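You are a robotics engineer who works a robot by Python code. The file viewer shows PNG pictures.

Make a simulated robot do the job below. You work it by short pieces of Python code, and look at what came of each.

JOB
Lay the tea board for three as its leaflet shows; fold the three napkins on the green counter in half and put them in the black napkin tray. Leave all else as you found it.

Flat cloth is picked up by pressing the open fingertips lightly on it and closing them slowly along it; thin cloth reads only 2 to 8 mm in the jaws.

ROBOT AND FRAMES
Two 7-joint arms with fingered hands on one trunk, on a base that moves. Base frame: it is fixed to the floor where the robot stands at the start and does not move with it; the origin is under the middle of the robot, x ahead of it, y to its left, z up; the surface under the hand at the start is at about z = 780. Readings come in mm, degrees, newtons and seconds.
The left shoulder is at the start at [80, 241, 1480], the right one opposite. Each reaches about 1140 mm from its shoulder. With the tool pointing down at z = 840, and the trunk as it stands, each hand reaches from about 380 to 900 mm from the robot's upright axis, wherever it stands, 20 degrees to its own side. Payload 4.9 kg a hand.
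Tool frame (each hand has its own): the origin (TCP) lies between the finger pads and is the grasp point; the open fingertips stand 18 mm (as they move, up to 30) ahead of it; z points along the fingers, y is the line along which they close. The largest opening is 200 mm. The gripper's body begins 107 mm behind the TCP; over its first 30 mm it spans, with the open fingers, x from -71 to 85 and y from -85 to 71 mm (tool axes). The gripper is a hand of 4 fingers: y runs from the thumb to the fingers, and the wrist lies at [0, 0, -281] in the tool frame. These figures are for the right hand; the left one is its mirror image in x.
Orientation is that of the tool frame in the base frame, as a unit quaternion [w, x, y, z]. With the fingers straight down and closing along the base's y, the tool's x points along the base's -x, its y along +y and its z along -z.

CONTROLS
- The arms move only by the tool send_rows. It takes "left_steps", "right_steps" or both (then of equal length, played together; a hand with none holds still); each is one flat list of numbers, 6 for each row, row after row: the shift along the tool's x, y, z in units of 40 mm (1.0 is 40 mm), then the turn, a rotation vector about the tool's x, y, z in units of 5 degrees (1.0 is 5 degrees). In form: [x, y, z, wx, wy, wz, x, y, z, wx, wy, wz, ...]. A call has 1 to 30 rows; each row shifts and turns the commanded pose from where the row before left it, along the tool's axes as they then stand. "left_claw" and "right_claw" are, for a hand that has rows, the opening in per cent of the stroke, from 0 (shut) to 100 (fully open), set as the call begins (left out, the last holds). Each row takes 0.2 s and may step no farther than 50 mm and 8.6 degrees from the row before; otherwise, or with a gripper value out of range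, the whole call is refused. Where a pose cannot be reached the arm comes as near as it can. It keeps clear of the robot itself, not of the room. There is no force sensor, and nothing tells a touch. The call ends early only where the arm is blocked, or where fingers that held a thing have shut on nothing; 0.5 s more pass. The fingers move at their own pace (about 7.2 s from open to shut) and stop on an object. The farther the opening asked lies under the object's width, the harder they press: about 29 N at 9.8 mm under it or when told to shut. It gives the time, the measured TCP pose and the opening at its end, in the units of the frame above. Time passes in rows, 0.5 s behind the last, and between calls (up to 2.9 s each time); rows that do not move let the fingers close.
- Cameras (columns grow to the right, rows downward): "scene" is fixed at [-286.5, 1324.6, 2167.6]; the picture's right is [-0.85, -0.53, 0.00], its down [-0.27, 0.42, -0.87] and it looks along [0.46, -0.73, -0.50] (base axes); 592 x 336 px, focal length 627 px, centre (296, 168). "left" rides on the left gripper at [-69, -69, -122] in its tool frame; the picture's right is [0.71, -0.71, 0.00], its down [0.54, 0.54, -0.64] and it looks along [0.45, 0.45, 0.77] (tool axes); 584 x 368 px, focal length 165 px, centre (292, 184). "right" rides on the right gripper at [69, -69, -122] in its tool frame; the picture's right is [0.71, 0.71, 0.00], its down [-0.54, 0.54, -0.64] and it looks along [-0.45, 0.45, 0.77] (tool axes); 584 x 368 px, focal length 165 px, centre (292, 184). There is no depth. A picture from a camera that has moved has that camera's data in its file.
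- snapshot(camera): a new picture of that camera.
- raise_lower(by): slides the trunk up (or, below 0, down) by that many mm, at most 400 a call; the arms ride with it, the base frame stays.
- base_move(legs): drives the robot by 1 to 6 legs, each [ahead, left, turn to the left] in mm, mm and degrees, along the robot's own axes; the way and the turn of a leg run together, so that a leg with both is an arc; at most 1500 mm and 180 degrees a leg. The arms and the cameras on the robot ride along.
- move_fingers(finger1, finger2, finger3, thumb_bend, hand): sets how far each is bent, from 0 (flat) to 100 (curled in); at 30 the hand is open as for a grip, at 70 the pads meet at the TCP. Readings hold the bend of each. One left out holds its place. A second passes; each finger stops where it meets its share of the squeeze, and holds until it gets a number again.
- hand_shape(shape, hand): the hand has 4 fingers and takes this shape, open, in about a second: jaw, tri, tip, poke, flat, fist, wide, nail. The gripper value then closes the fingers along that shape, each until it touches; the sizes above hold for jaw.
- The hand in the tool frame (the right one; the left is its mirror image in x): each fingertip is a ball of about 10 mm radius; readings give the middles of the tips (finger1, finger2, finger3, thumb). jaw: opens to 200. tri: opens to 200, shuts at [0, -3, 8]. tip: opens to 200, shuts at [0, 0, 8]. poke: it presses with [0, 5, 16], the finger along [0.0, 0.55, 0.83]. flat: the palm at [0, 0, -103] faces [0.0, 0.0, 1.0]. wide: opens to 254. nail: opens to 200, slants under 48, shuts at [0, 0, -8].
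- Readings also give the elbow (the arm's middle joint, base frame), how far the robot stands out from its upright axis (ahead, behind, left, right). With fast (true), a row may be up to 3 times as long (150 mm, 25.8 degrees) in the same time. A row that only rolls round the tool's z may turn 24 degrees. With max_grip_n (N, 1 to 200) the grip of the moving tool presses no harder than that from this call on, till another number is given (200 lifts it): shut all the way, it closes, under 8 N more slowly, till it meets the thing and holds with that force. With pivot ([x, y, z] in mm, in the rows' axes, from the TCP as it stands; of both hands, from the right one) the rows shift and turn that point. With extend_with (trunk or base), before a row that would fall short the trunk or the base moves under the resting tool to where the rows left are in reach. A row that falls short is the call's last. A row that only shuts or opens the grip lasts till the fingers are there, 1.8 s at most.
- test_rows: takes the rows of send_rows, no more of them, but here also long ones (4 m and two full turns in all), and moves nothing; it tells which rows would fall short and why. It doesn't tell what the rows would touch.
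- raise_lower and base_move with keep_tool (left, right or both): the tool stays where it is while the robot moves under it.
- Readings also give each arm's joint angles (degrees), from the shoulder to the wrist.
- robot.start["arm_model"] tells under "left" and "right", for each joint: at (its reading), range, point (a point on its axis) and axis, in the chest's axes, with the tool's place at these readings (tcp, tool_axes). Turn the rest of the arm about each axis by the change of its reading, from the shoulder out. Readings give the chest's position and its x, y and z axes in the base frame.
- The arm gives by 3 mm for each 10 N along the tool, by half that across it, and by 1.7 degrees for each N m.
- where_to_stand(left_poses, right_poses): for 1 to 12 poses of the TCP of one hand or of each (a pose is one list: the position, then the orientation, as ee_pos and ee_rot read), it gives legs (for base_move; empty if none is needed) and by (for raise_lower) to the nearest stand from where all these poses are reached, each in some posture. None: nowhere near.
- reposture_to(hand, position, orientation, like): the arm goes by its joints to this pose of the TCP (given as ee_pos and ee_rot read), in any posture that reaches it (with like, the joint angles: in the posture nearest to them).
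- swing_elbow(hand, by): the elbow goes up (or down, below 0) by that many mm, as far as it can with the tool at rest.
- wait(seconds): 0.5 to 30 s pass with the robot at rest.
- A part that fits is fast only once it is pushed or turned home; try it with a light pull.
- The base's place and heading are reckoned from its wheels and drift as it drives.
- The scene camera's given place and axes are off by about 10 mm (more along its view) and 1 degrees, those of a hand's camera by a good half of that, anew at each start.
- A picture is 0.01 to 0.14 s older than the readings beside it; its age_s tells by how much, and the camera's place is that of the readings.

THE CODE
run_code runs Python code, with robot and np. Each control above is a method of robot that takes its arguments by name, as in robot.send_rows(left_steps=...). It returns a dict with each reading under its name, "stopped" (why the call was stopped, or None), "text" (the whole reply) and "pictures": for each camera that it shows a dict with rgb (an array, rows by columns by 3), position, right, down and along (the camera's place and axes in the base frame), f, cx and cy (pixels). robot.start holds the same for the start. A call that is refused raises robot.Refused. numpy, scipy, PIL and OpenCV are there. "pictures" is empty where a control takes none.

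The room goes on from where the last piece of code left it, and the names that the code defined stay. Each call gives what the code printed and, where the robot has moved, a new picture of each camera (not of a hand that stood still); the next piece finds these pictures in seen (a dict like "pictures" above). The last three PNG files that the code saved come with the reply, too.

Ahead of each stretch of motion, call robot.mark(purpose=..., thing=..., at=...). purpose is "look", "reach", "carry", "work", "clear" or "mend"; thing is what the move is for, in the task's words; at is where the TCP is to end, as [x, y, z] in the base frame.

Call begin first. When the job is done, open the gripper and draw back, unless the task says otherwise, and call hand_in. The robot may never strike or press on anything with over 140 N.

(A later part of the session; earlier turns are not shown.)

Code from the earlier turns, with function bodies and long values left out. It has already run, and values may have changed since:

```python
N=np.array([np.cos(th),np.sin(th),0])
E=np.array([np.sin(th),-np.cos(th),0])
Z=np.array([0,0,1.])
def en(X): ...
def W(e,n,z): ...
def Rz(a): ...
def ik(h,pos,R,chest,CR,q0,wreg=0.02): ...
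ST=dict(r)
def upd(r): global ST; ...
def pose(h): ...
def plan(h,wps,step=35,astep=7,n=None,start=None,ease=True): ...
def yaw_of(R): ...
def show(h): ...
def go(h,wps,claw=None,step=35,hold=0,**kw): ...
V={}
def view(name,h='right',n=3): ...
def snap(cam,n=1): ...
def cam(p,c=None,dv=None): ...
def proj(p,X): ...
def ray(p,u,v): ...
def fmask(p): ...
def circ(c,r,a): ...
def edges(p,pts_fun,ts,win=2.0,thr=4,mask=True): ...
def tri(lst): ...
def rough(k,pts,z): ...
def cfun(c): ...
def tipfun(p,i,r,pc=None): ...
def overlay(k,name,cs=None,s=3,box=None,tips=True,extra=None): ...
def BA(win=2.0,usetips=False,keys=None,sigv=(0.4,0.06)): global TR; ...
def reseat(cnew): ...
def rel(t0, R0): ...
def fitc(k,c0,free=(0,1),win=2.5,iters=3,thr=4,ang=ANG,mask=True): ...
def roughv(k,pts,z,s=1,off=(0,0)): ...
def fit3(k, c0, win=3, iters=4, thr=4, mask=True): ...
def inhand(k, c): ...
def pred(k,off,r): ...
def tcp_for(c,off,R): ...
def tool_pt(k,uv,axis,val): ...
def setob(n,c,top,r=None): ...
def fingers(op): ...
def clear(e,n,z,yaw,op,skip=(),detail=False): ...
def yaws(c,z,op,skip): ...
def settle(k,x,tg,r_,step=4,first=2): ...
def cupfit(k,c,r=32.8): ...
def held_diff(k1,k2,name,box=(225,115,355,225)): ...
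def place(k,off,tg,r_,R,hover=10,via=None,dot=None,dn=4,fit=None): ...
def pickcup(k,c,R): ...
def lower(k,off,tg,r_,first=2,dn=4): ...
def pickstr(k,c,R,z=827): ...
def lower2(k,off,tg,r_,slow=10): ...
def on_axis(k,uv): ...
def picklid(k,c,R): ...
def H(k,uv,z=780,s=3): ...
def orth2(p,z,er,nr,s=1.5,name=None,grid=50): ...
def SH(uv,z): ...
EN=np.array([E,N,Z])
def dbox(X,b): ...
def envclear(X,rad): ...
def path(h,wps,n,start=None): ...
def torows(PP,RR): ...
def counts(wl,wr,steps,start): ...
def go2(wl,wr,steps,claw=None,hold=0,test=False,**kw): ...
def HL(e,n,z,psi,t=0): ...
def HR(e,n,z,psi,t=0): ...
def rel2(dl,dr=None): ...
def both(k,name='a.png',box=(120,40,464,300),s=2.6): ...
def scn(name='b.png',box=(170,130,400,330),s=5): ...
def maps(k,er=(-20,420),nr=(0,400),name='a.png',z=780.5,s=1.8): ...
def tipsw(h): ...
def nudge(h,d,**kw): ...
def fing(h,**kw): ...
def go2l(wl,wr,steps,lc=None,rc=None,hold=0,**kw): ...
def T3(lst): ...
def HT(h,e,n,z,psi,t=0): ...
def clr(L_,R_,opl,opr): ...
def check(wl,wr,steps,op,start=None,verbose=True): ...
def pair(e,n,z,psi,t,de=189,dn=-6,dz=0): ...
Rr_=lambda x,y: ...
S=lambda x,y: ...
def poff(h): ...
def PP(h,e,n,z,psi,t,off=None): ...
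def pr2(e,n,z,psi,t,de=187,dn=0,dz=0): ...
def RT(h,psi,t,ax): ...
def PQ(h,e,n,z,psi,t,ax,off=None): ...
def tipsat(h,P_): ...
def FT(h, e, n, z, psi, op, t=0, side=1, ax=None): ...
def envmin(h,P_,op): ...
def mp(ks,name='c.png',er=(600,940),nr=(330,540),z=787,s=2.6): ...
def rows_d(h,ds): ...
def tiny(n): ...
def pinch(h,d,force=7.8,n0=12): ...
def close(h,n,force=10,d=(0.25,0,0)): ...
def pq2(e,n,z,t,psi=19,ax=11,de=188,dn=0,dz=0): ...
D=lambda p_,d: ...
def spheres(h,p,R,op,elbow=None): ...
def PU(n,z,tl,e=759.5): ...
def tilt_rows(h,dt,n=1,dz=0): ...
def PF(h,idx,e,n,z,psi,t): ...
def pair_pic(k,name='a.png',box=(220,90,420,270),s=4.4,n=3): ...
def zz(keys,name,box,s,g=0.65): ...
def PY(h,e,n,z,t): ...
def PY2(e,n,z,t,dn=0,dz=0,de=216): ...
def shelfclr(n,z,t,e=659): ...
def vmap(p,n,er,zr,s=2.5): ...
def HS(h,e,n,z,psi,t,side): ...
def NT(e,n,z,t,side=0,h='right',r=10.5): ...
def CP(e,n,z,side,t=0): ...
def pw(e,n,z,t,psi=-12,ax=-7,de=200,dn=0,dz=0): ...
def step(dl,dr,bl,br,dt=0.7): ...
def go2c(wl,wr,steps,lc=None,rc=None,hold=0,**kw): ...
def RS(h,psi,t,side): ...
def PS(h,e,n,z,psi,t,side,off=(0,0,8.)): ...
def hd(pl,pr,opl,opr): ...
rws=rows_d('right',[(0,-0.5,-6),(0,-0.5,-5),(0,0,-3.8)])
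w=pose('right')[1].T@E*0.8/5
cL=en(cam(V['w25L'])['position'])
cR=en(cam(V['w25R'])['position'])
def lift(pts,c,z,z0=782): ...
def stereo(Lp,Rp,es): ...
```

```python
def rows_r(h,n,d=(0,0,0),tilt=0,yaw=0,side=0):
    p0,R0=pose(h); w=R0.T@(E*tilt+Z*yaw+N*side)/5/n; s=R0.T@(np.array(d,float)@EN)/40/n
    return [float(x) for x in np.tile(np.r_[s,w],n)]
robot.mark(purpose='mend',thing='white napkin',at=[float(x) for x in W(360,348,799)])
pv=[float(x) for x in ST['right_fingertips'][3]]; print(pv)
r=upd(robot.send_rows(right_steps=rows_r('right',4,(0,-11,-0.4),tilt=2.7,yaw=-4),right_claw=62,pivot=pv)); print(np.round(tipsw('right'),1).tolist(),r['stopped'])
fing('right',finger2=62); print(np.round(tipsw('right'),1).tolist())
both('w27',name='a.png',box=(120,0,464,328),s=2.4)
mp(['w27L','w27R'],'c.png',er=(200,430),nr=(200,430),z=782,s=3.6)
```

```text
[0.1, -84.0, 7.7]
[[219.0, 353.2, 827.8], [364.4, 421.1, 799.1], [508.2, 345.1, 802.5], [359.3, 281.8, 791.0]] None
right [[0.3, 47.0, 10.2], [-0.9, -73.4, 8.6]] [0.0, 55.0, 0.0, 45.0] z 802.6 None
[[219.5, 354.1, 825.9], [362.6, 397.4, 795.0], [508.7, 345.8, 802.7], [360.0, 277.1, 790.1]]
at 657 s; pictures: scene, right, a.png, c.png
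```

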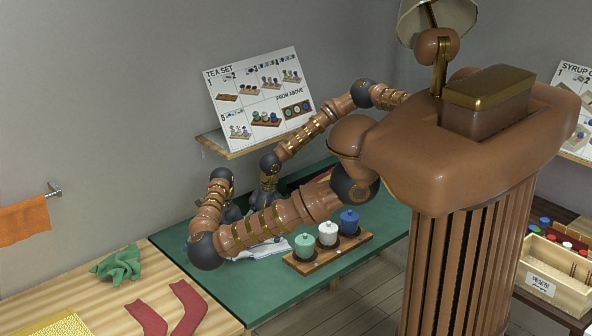

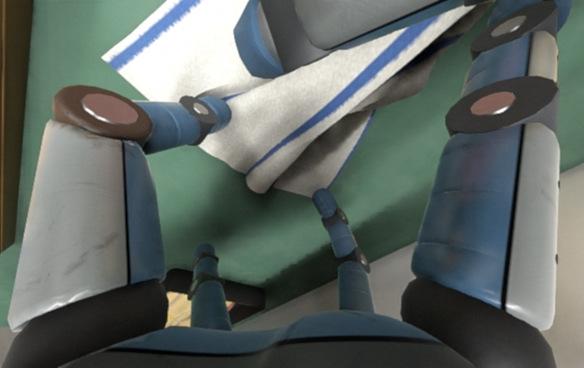

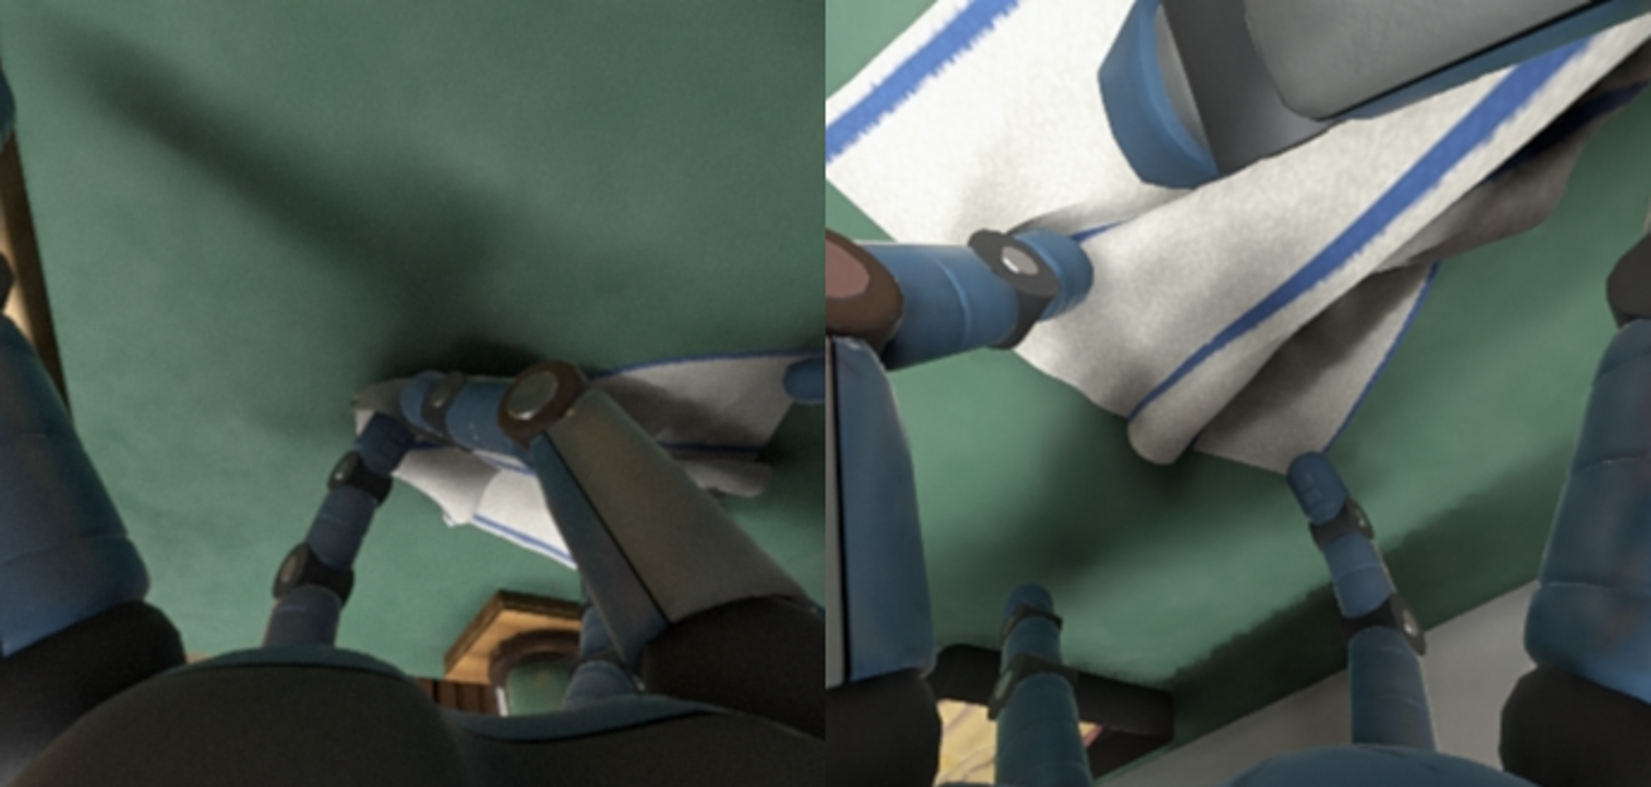

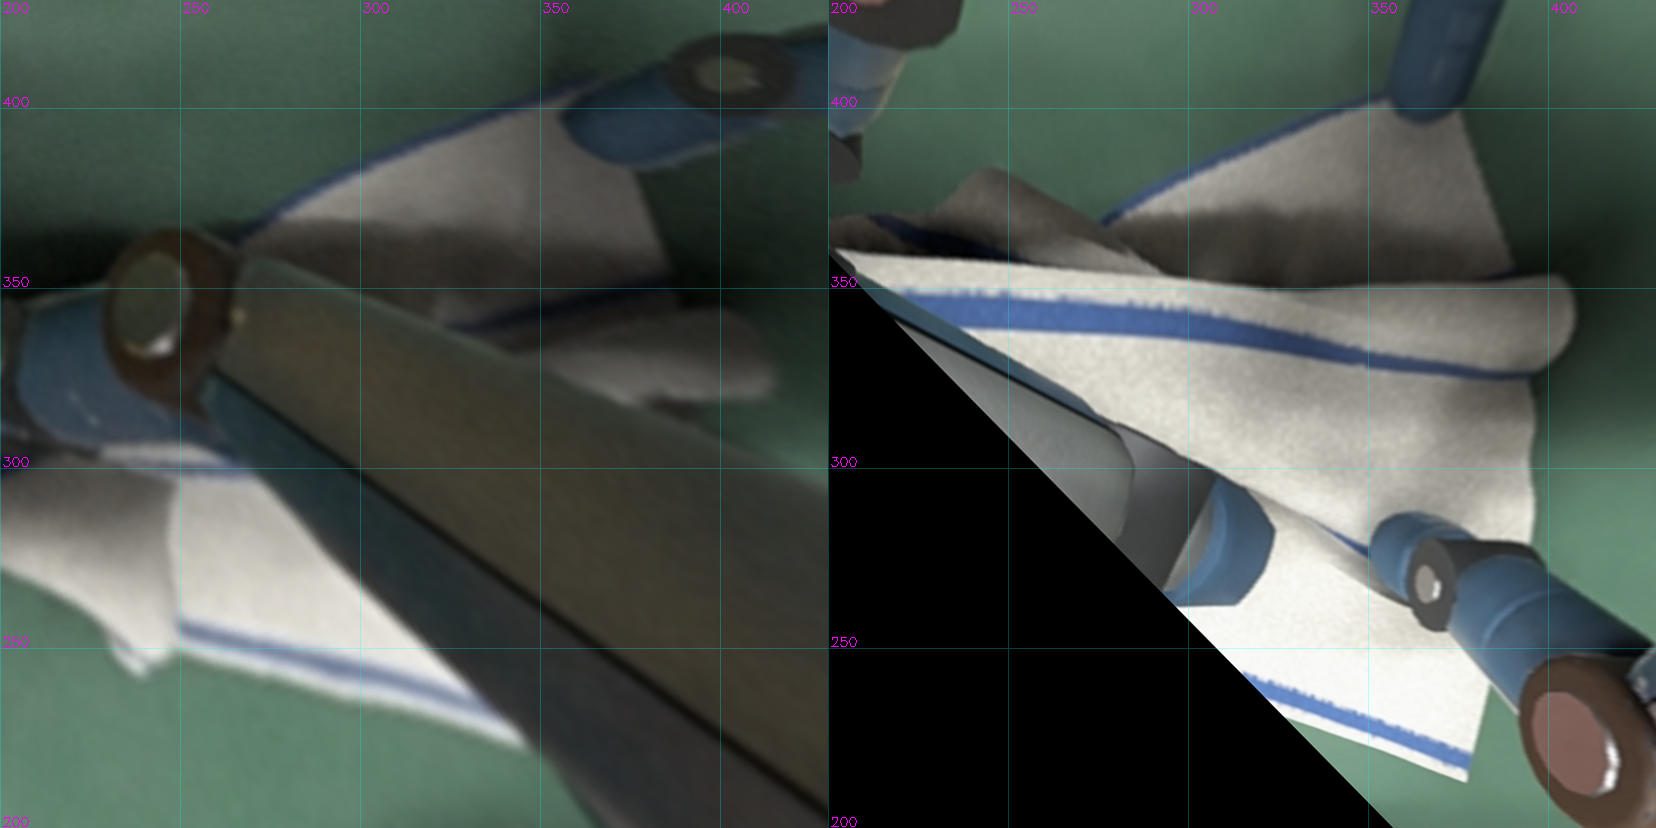

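```python
fing('right',finger2=69); print(np.round(tipsw('right'),1).tolist())
r=upd(robot.send_rows(right_steps=rows_r('right',2,(0,0,0.3),tilt=-0.8),pivot=[float(x) for x in ST['right_fingertips'][3]])); print(ST['right_fingertips'],np.round(tipsw('right'),1).tolist(),r['stopped'])
both('w28',name='a.png',box=(120,0,464,328),s=2.4)
mp(['w28L','w28R'],'c.png',er=(200,430),nr=(200,430),z=782,s=3.6)
```

```text
right [[0.0, 24.7, 10.8], [-0.9, -73.4, 8.6]] [0.0, 63.0, 0.0, 45.0] z 802.6 None
[[219.5, 354.1, 825.9], [362.1, 375.1, 793.2], [508.7, 345.8, 802.7], [360.0, 277.1, 790.1]]
[[144.3, 0.8, -10.7], [0.3, 12.4, 7.8], [-145.9, 0.7, -12.9], [0.6, -75.8, 8.3]] [[219.5, 354.0, 825.1], [361.7, 362.2, 794.8], [508.7, 345.2, 802.3], [358.4, 274.2, 790.4]] None
at 659 s; pictures: scene, a.png, c.png
```

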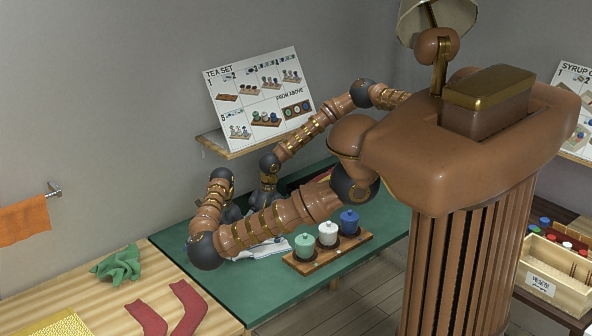

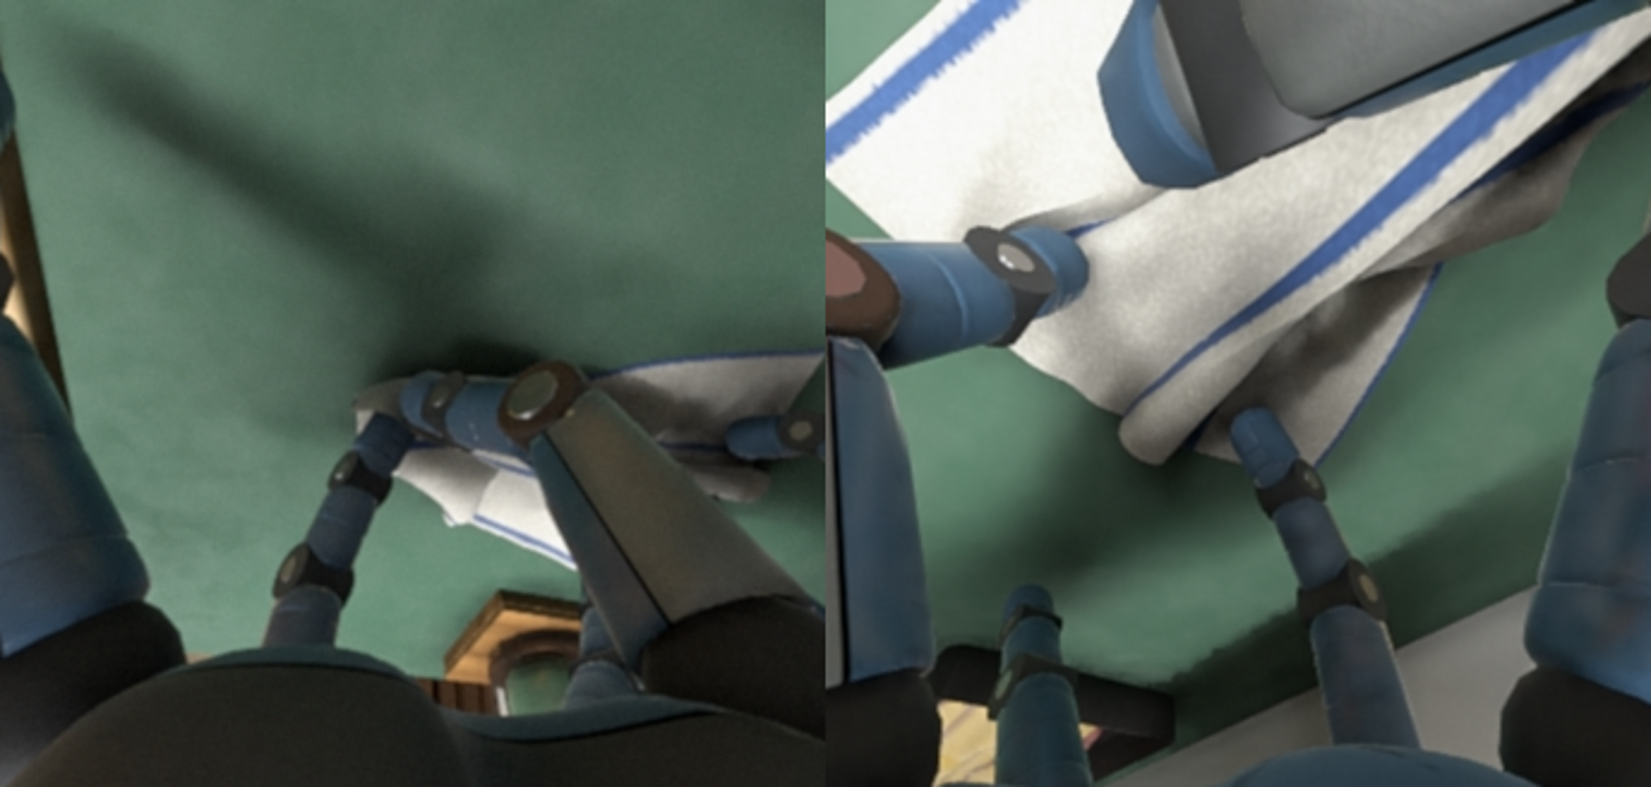

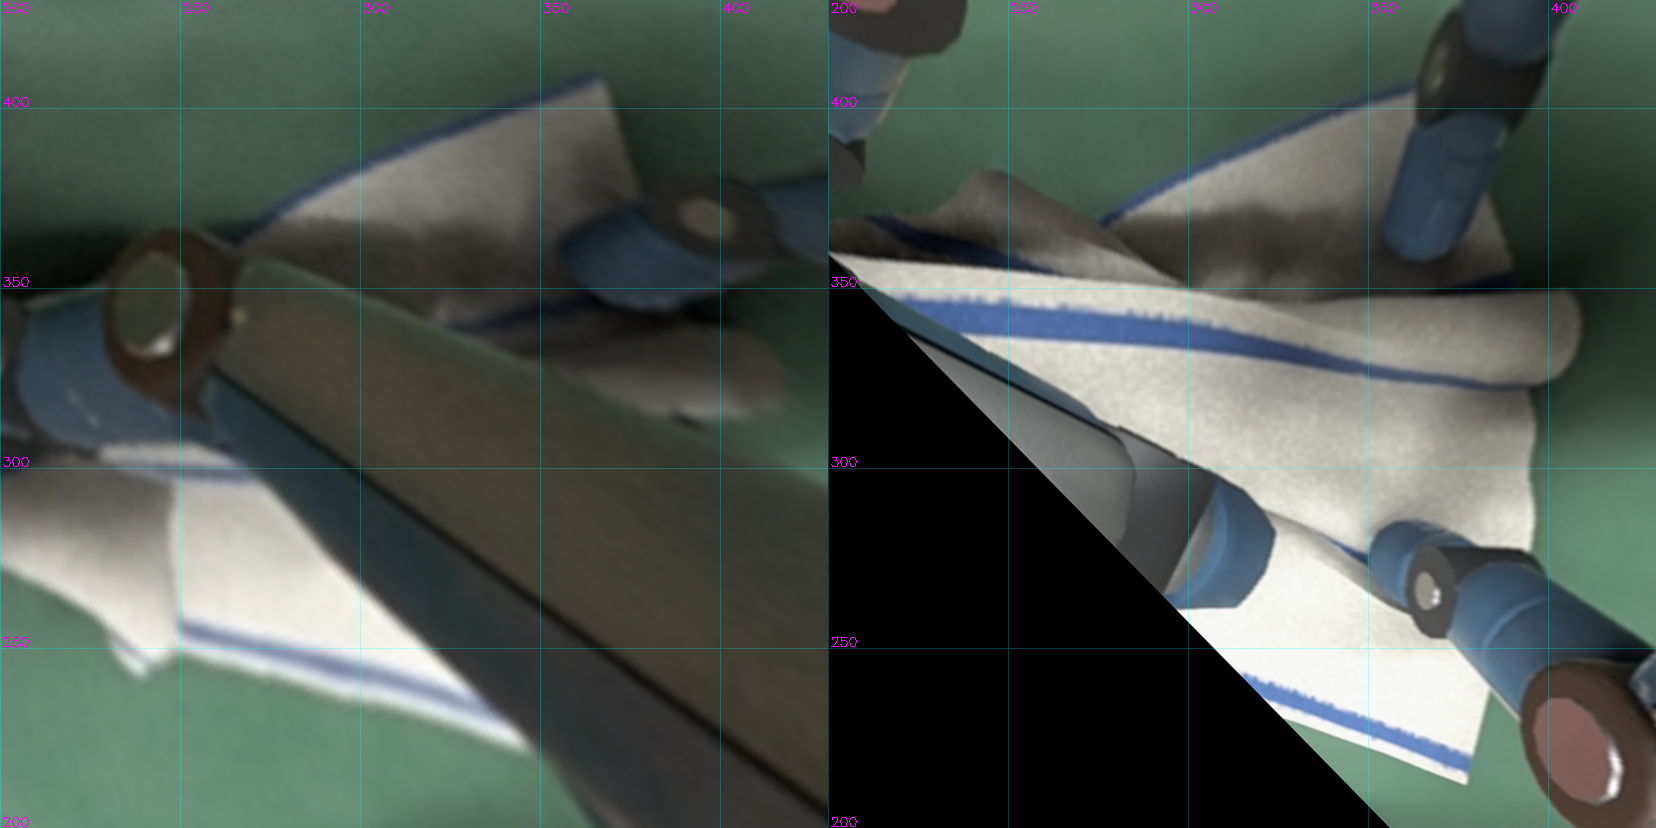

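```python
robot.mark(purpose='reach',thing='white napkin',at=[float(x) for x in W(360,345,799)])
for b in(48,51,54):
    fing('right',thumb_bend=b); print(np.round(tipsw('right')[[1,3]],1).tolist())
both('w29',name='a.png',box=(120,0,464,328),s=2.4)
mp(['w29L','w29R'],'c.png',er=(200,430),nr=(200,430),z=782,s=3.6)
```

```text
right [[0.3, 12.4, 7.8], [-0.5, -77.9, 8.0]] [0.0, 69.0, 0.0, 43.0] z 801.9 None
[[361.6, 362.8, 794.7], [359.5, 272.6, 790.5]]
right [[0.3, 12.4, 7.8], [-0.2, -65.4, 7.8]] [0.0, 69.0, 0.0, 47.0] z 801.8 None
[[361.8, 362.8, 794.6], [359.8, 285.1, 791.0]]
right [[0.3, 12.4, 7.8], [0.2, -51.4, 7.4]] [0.0, 69.0, 0.0, 53.0] z 801.8 None
[[361.8, 363.1, 794.6], [359.9, 299.4, 792.1]]
at 664 s; pictures: scene, right, a.png, c.png
```

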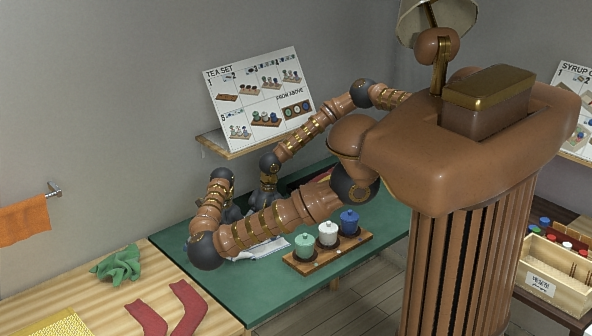

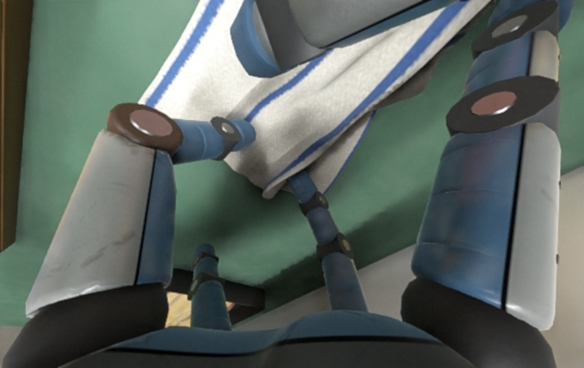

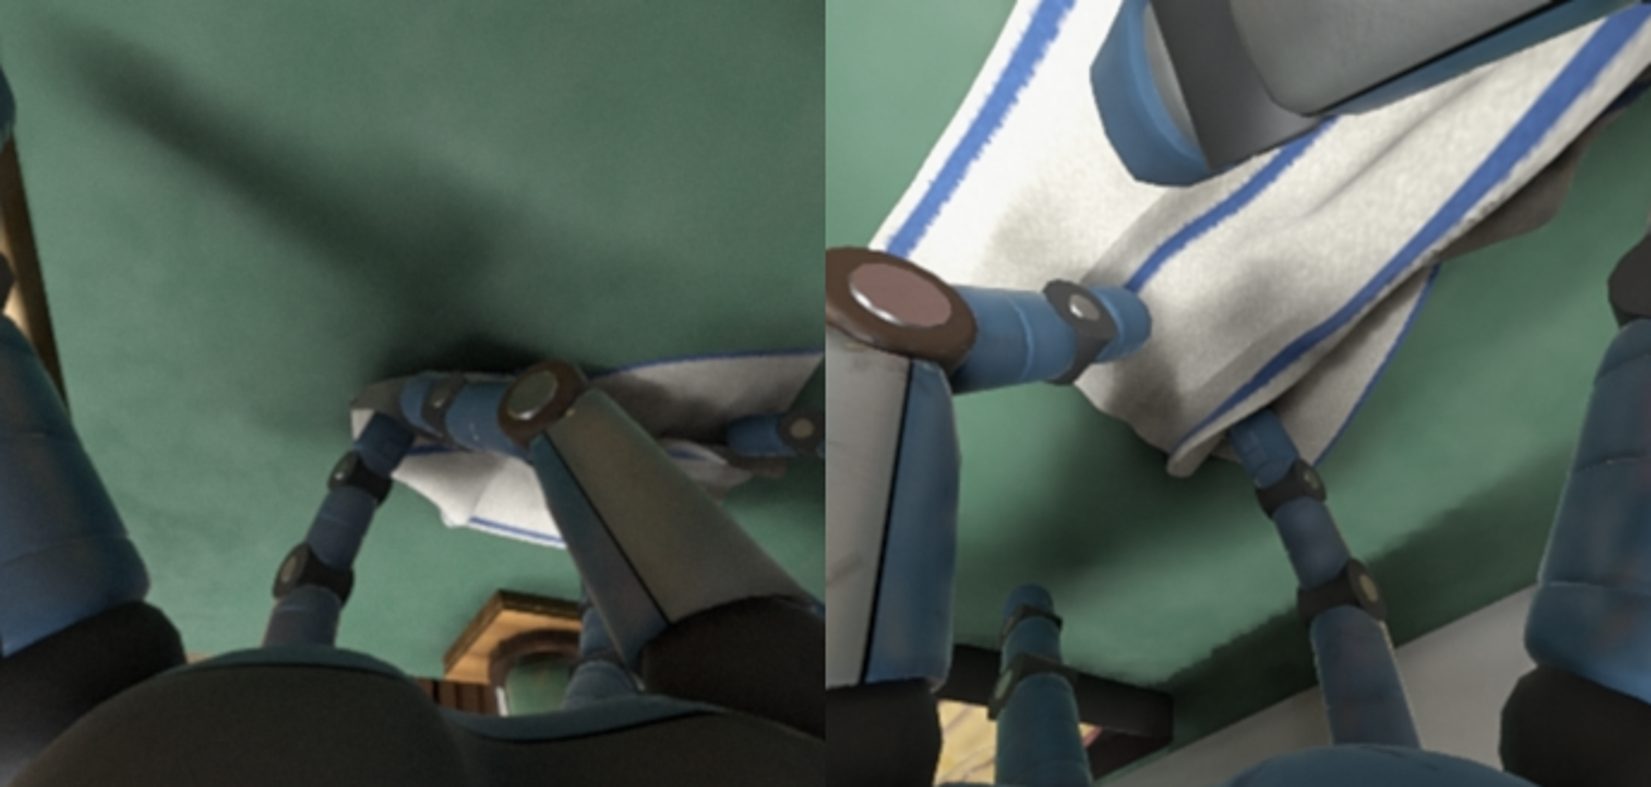

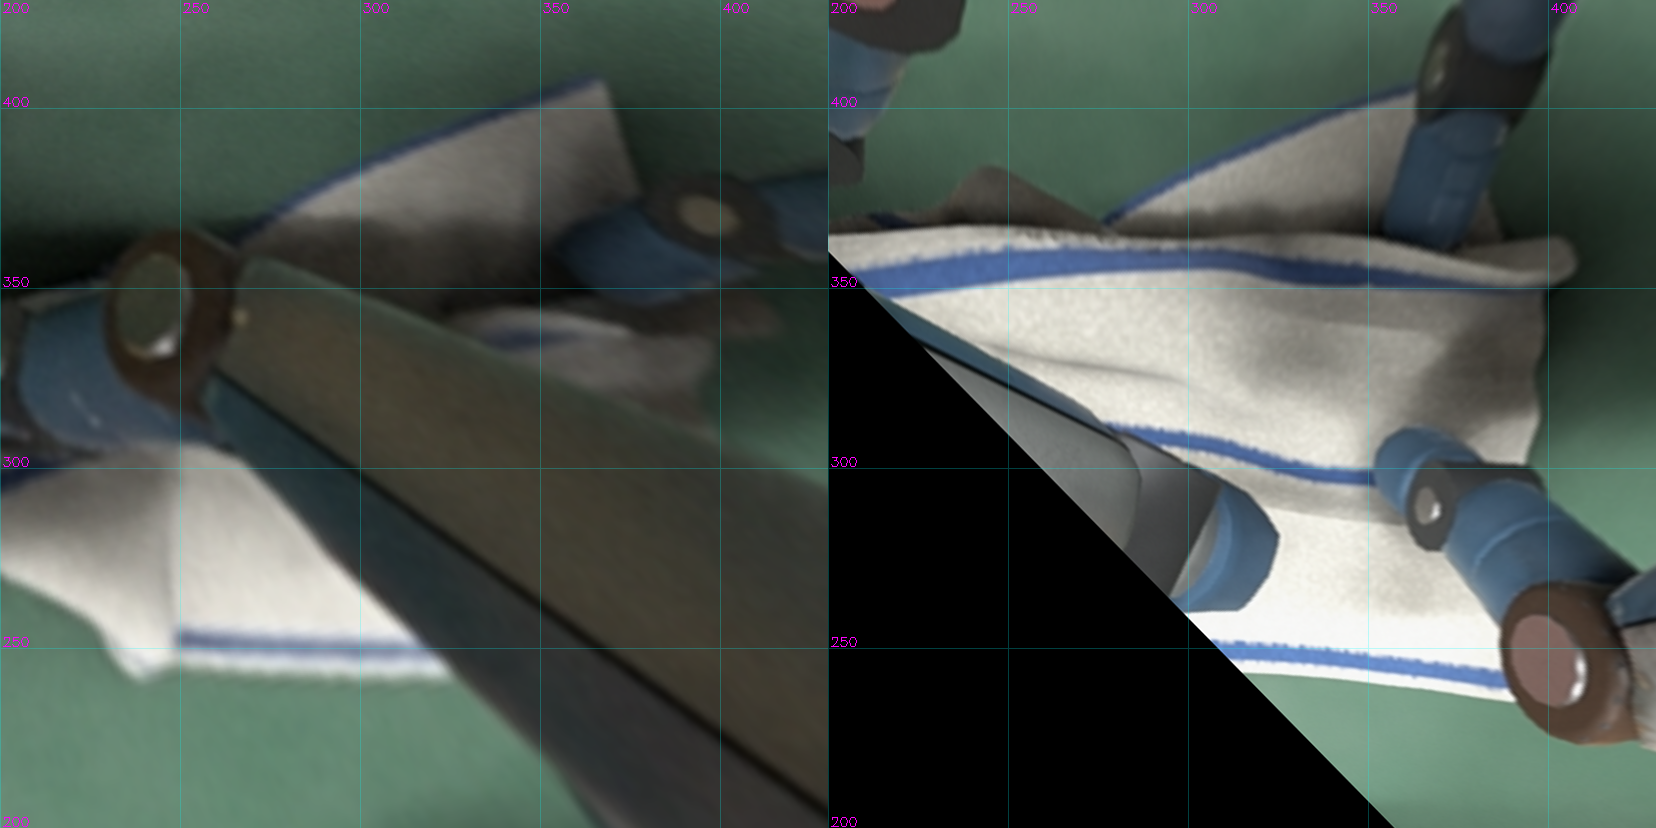

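```python
r=upd(robot.send_rows(right_steps=rows_r('right',1,(0,0,-1.2))))
for b in(57,60,63):
    fing('right',thumb_bend=b); print(np.round(tipsw('right')[[1,3]],1).tolist())
both('w30',name='a.png',box=(120,0,464,328),s=2.4)
zz(['w30R'],'b.png',(200,100,400,240),8,0.8)
mp(['w30L','w30R'],'c.png',er=(200,430),nr=(200,430),z=782,s=3.6)
```

```text
right [[0.3, 12.4, 7.8], [0.6, -50.4, 7.9]] [0.0, 69.0, 0.0, 54.0] z 801.6 None
[[361.8, 363.2, 794.4], [359.4, 300.5, 791.5]]
right [[0.3, 12.4, 7.8], [-0.2, -37.7, 7.1]] [0.0, 69.0, 0.0, 58.0] z 801.0 None
[[361.7, 363.2, 793.9], [360.6, 313.1, 792.1]]
right [[0.3, 12.4, 7.8], [0.8, -24.8, 6.9]] [0.0, 69.0, 0.0, 63.0] z 800.0 None
[[361.6, 362.5, 792.9], [360.0, 325.4, 792.0]]
at 669 s; pictures: scene, right, a.png, b.png, c.png
```

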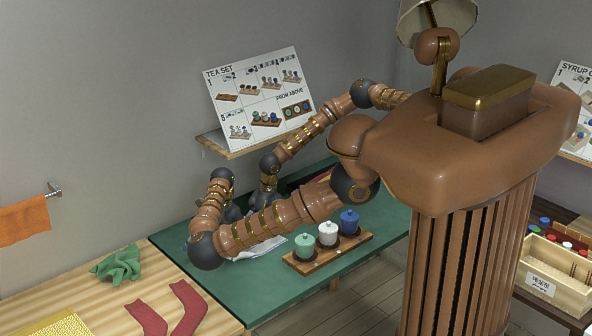

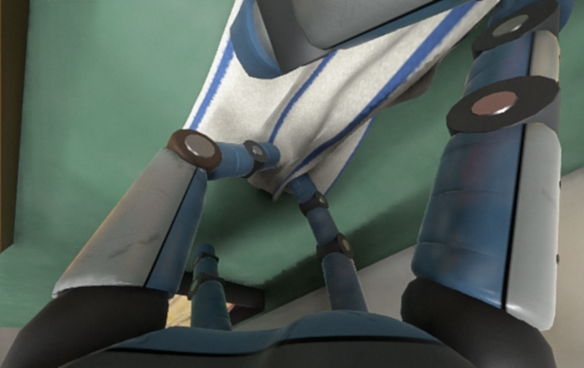

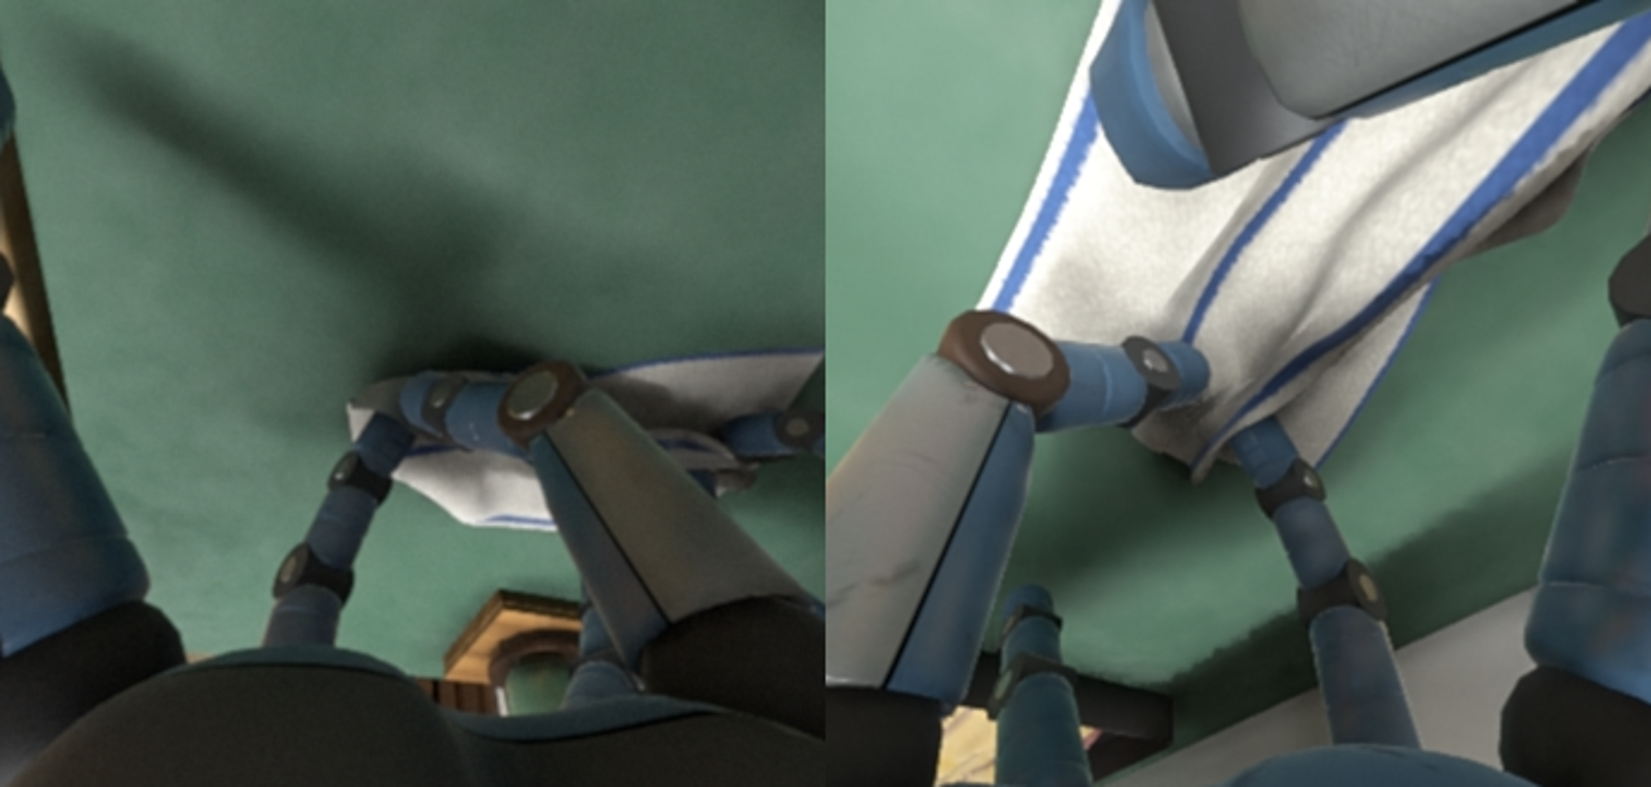

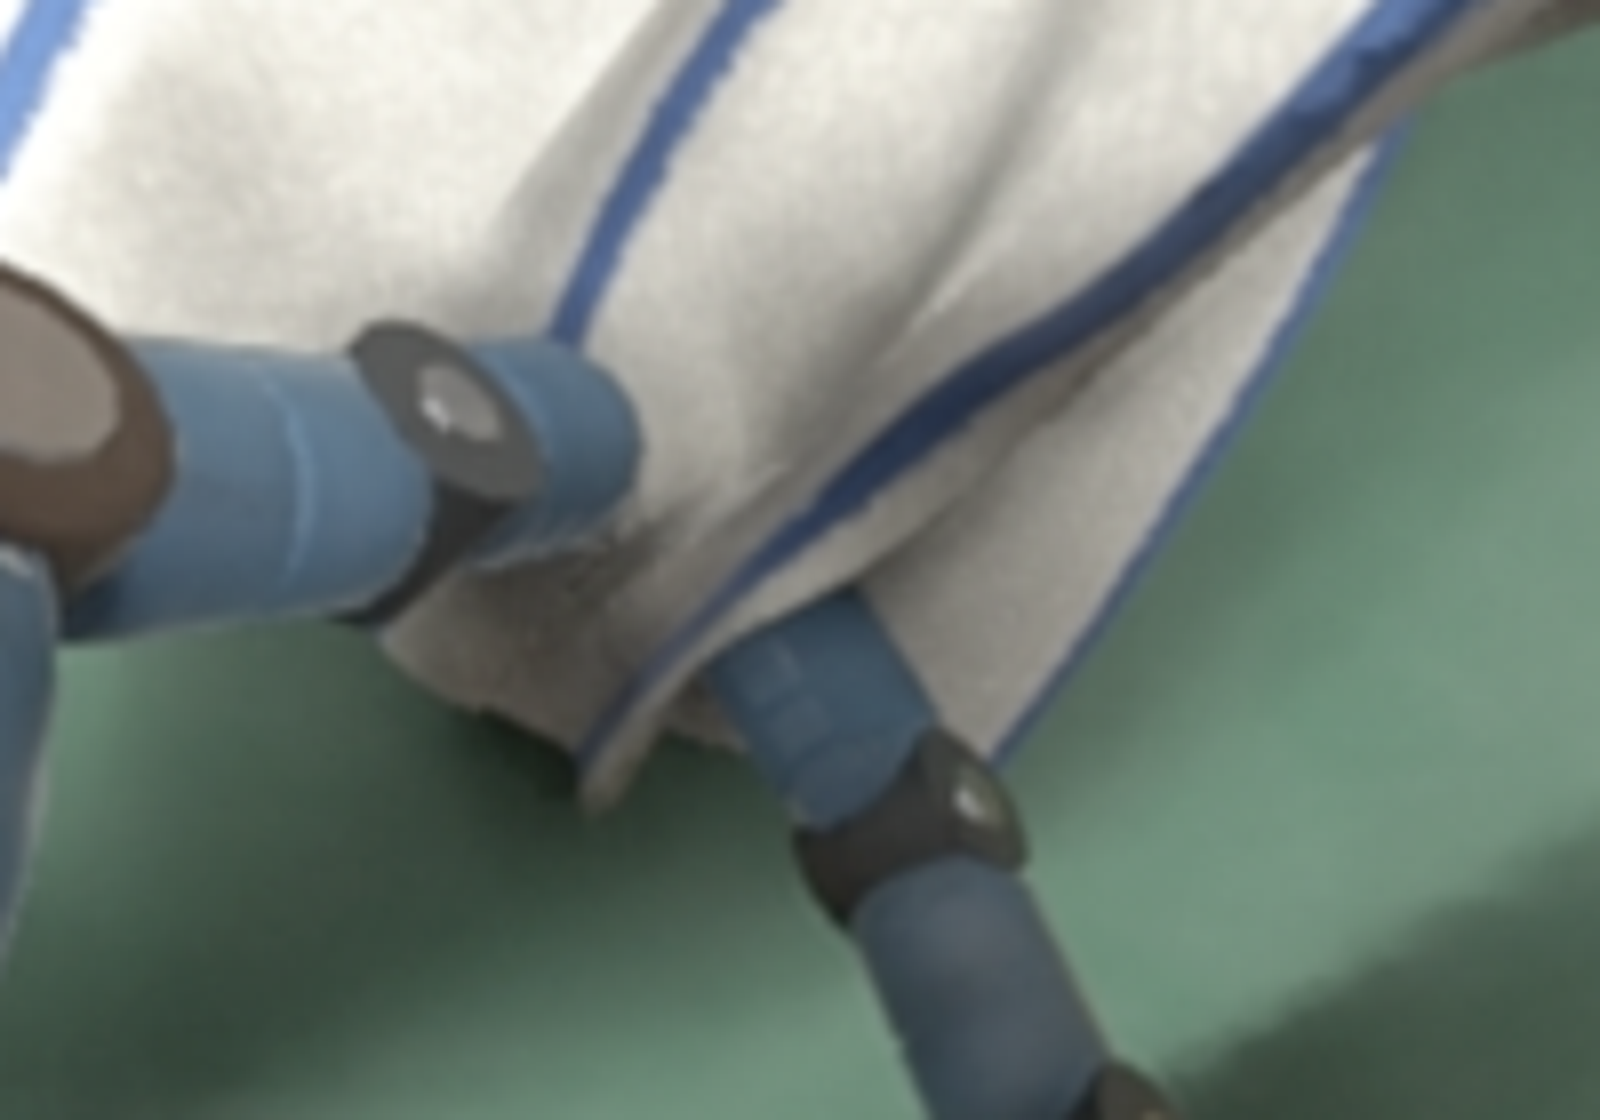

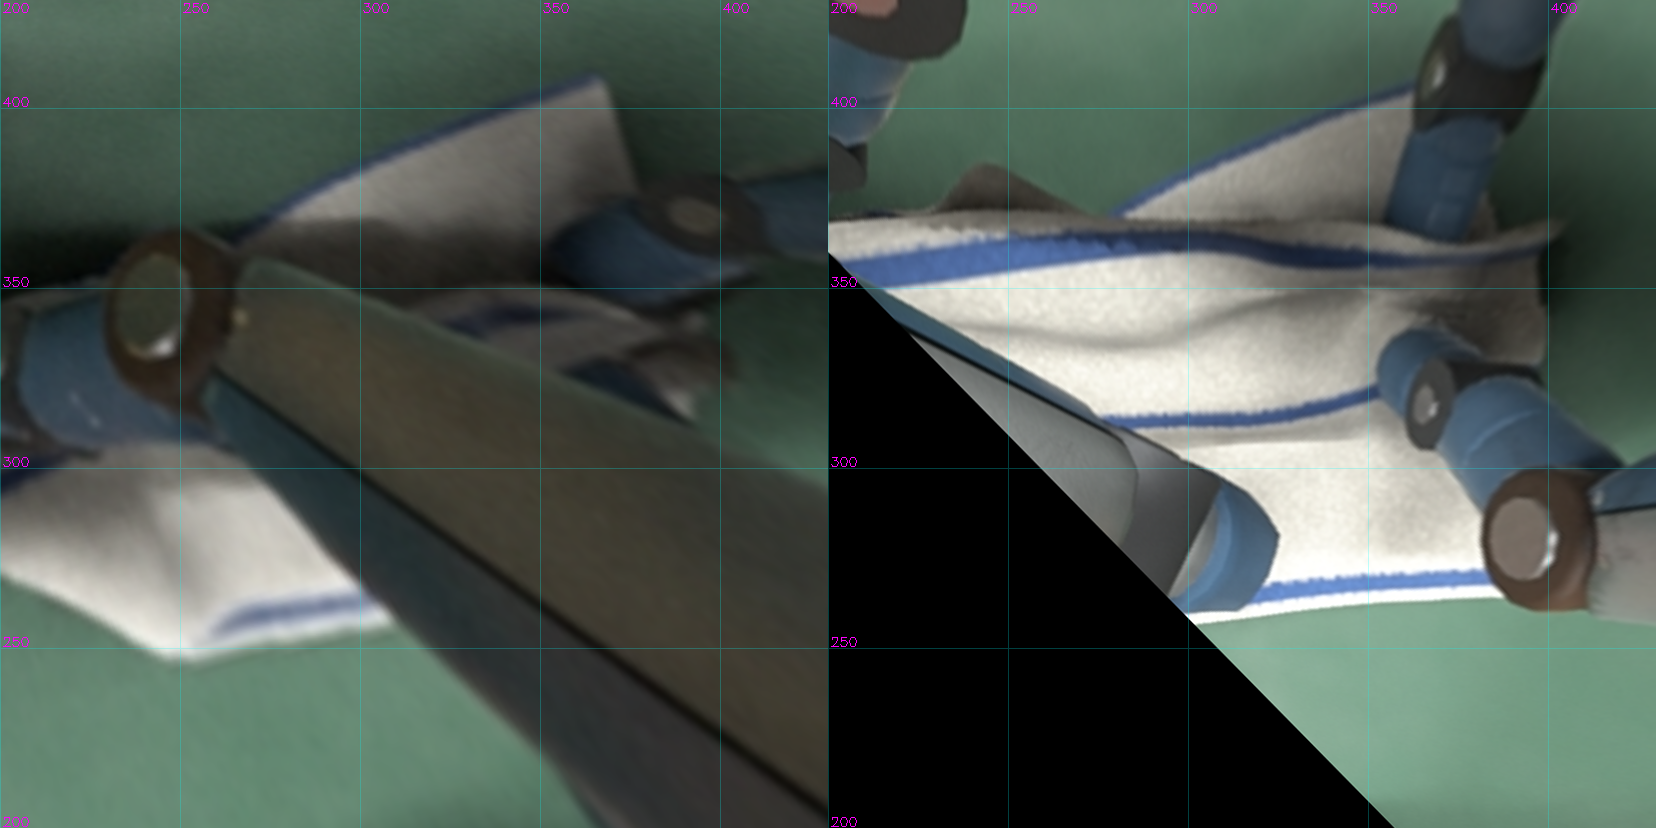

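```python
r=upd(robot.send_rows(right_steps=rows_r('right',1,(0,0,0.6)),max_grip_n=10))
for b in(66,69,72):
    fing('right',thumb_bend=b); print(np.round(tipsw('right')[[1,3]],1).tolist())
both('w31',name='a.png',box=(120,0,464,328),s=2.4)
zz(['w31R'],'b.png',(200,100,400,240),8,0.8)
zz(['w31L'],'c.png',(350,130,480,220),12,0.55)
```

```text
right [[0.3, 12.4, 7.8], [1.1, -15.2, 5.9]] [0.0, 69.0, 0.0, 66.0] z 799.5 None
[[361.3, 362.4, 792.3], [359.8, 334.8, 793.0]]
right [[0.3, 12.4, 7.8], [0.3, -10.3, 7.9]] [0.0, 69.0, 0.0, 69.0] z 799.9 None
[[361.5, 362.4, 792.7], [360.7, 339.7, 791.6]]
right [[-0.6, 13.6, 7.9], [-0.3, -6.6, 7.0]] [0.0, 69.0, 0.0, 71.0] z 800.5 None
[[362.2, 363.8, 793.3], [361.3, 343.6, 793.2]]
at 673 s; pictures: scene, a.png, b.png, c.png
```

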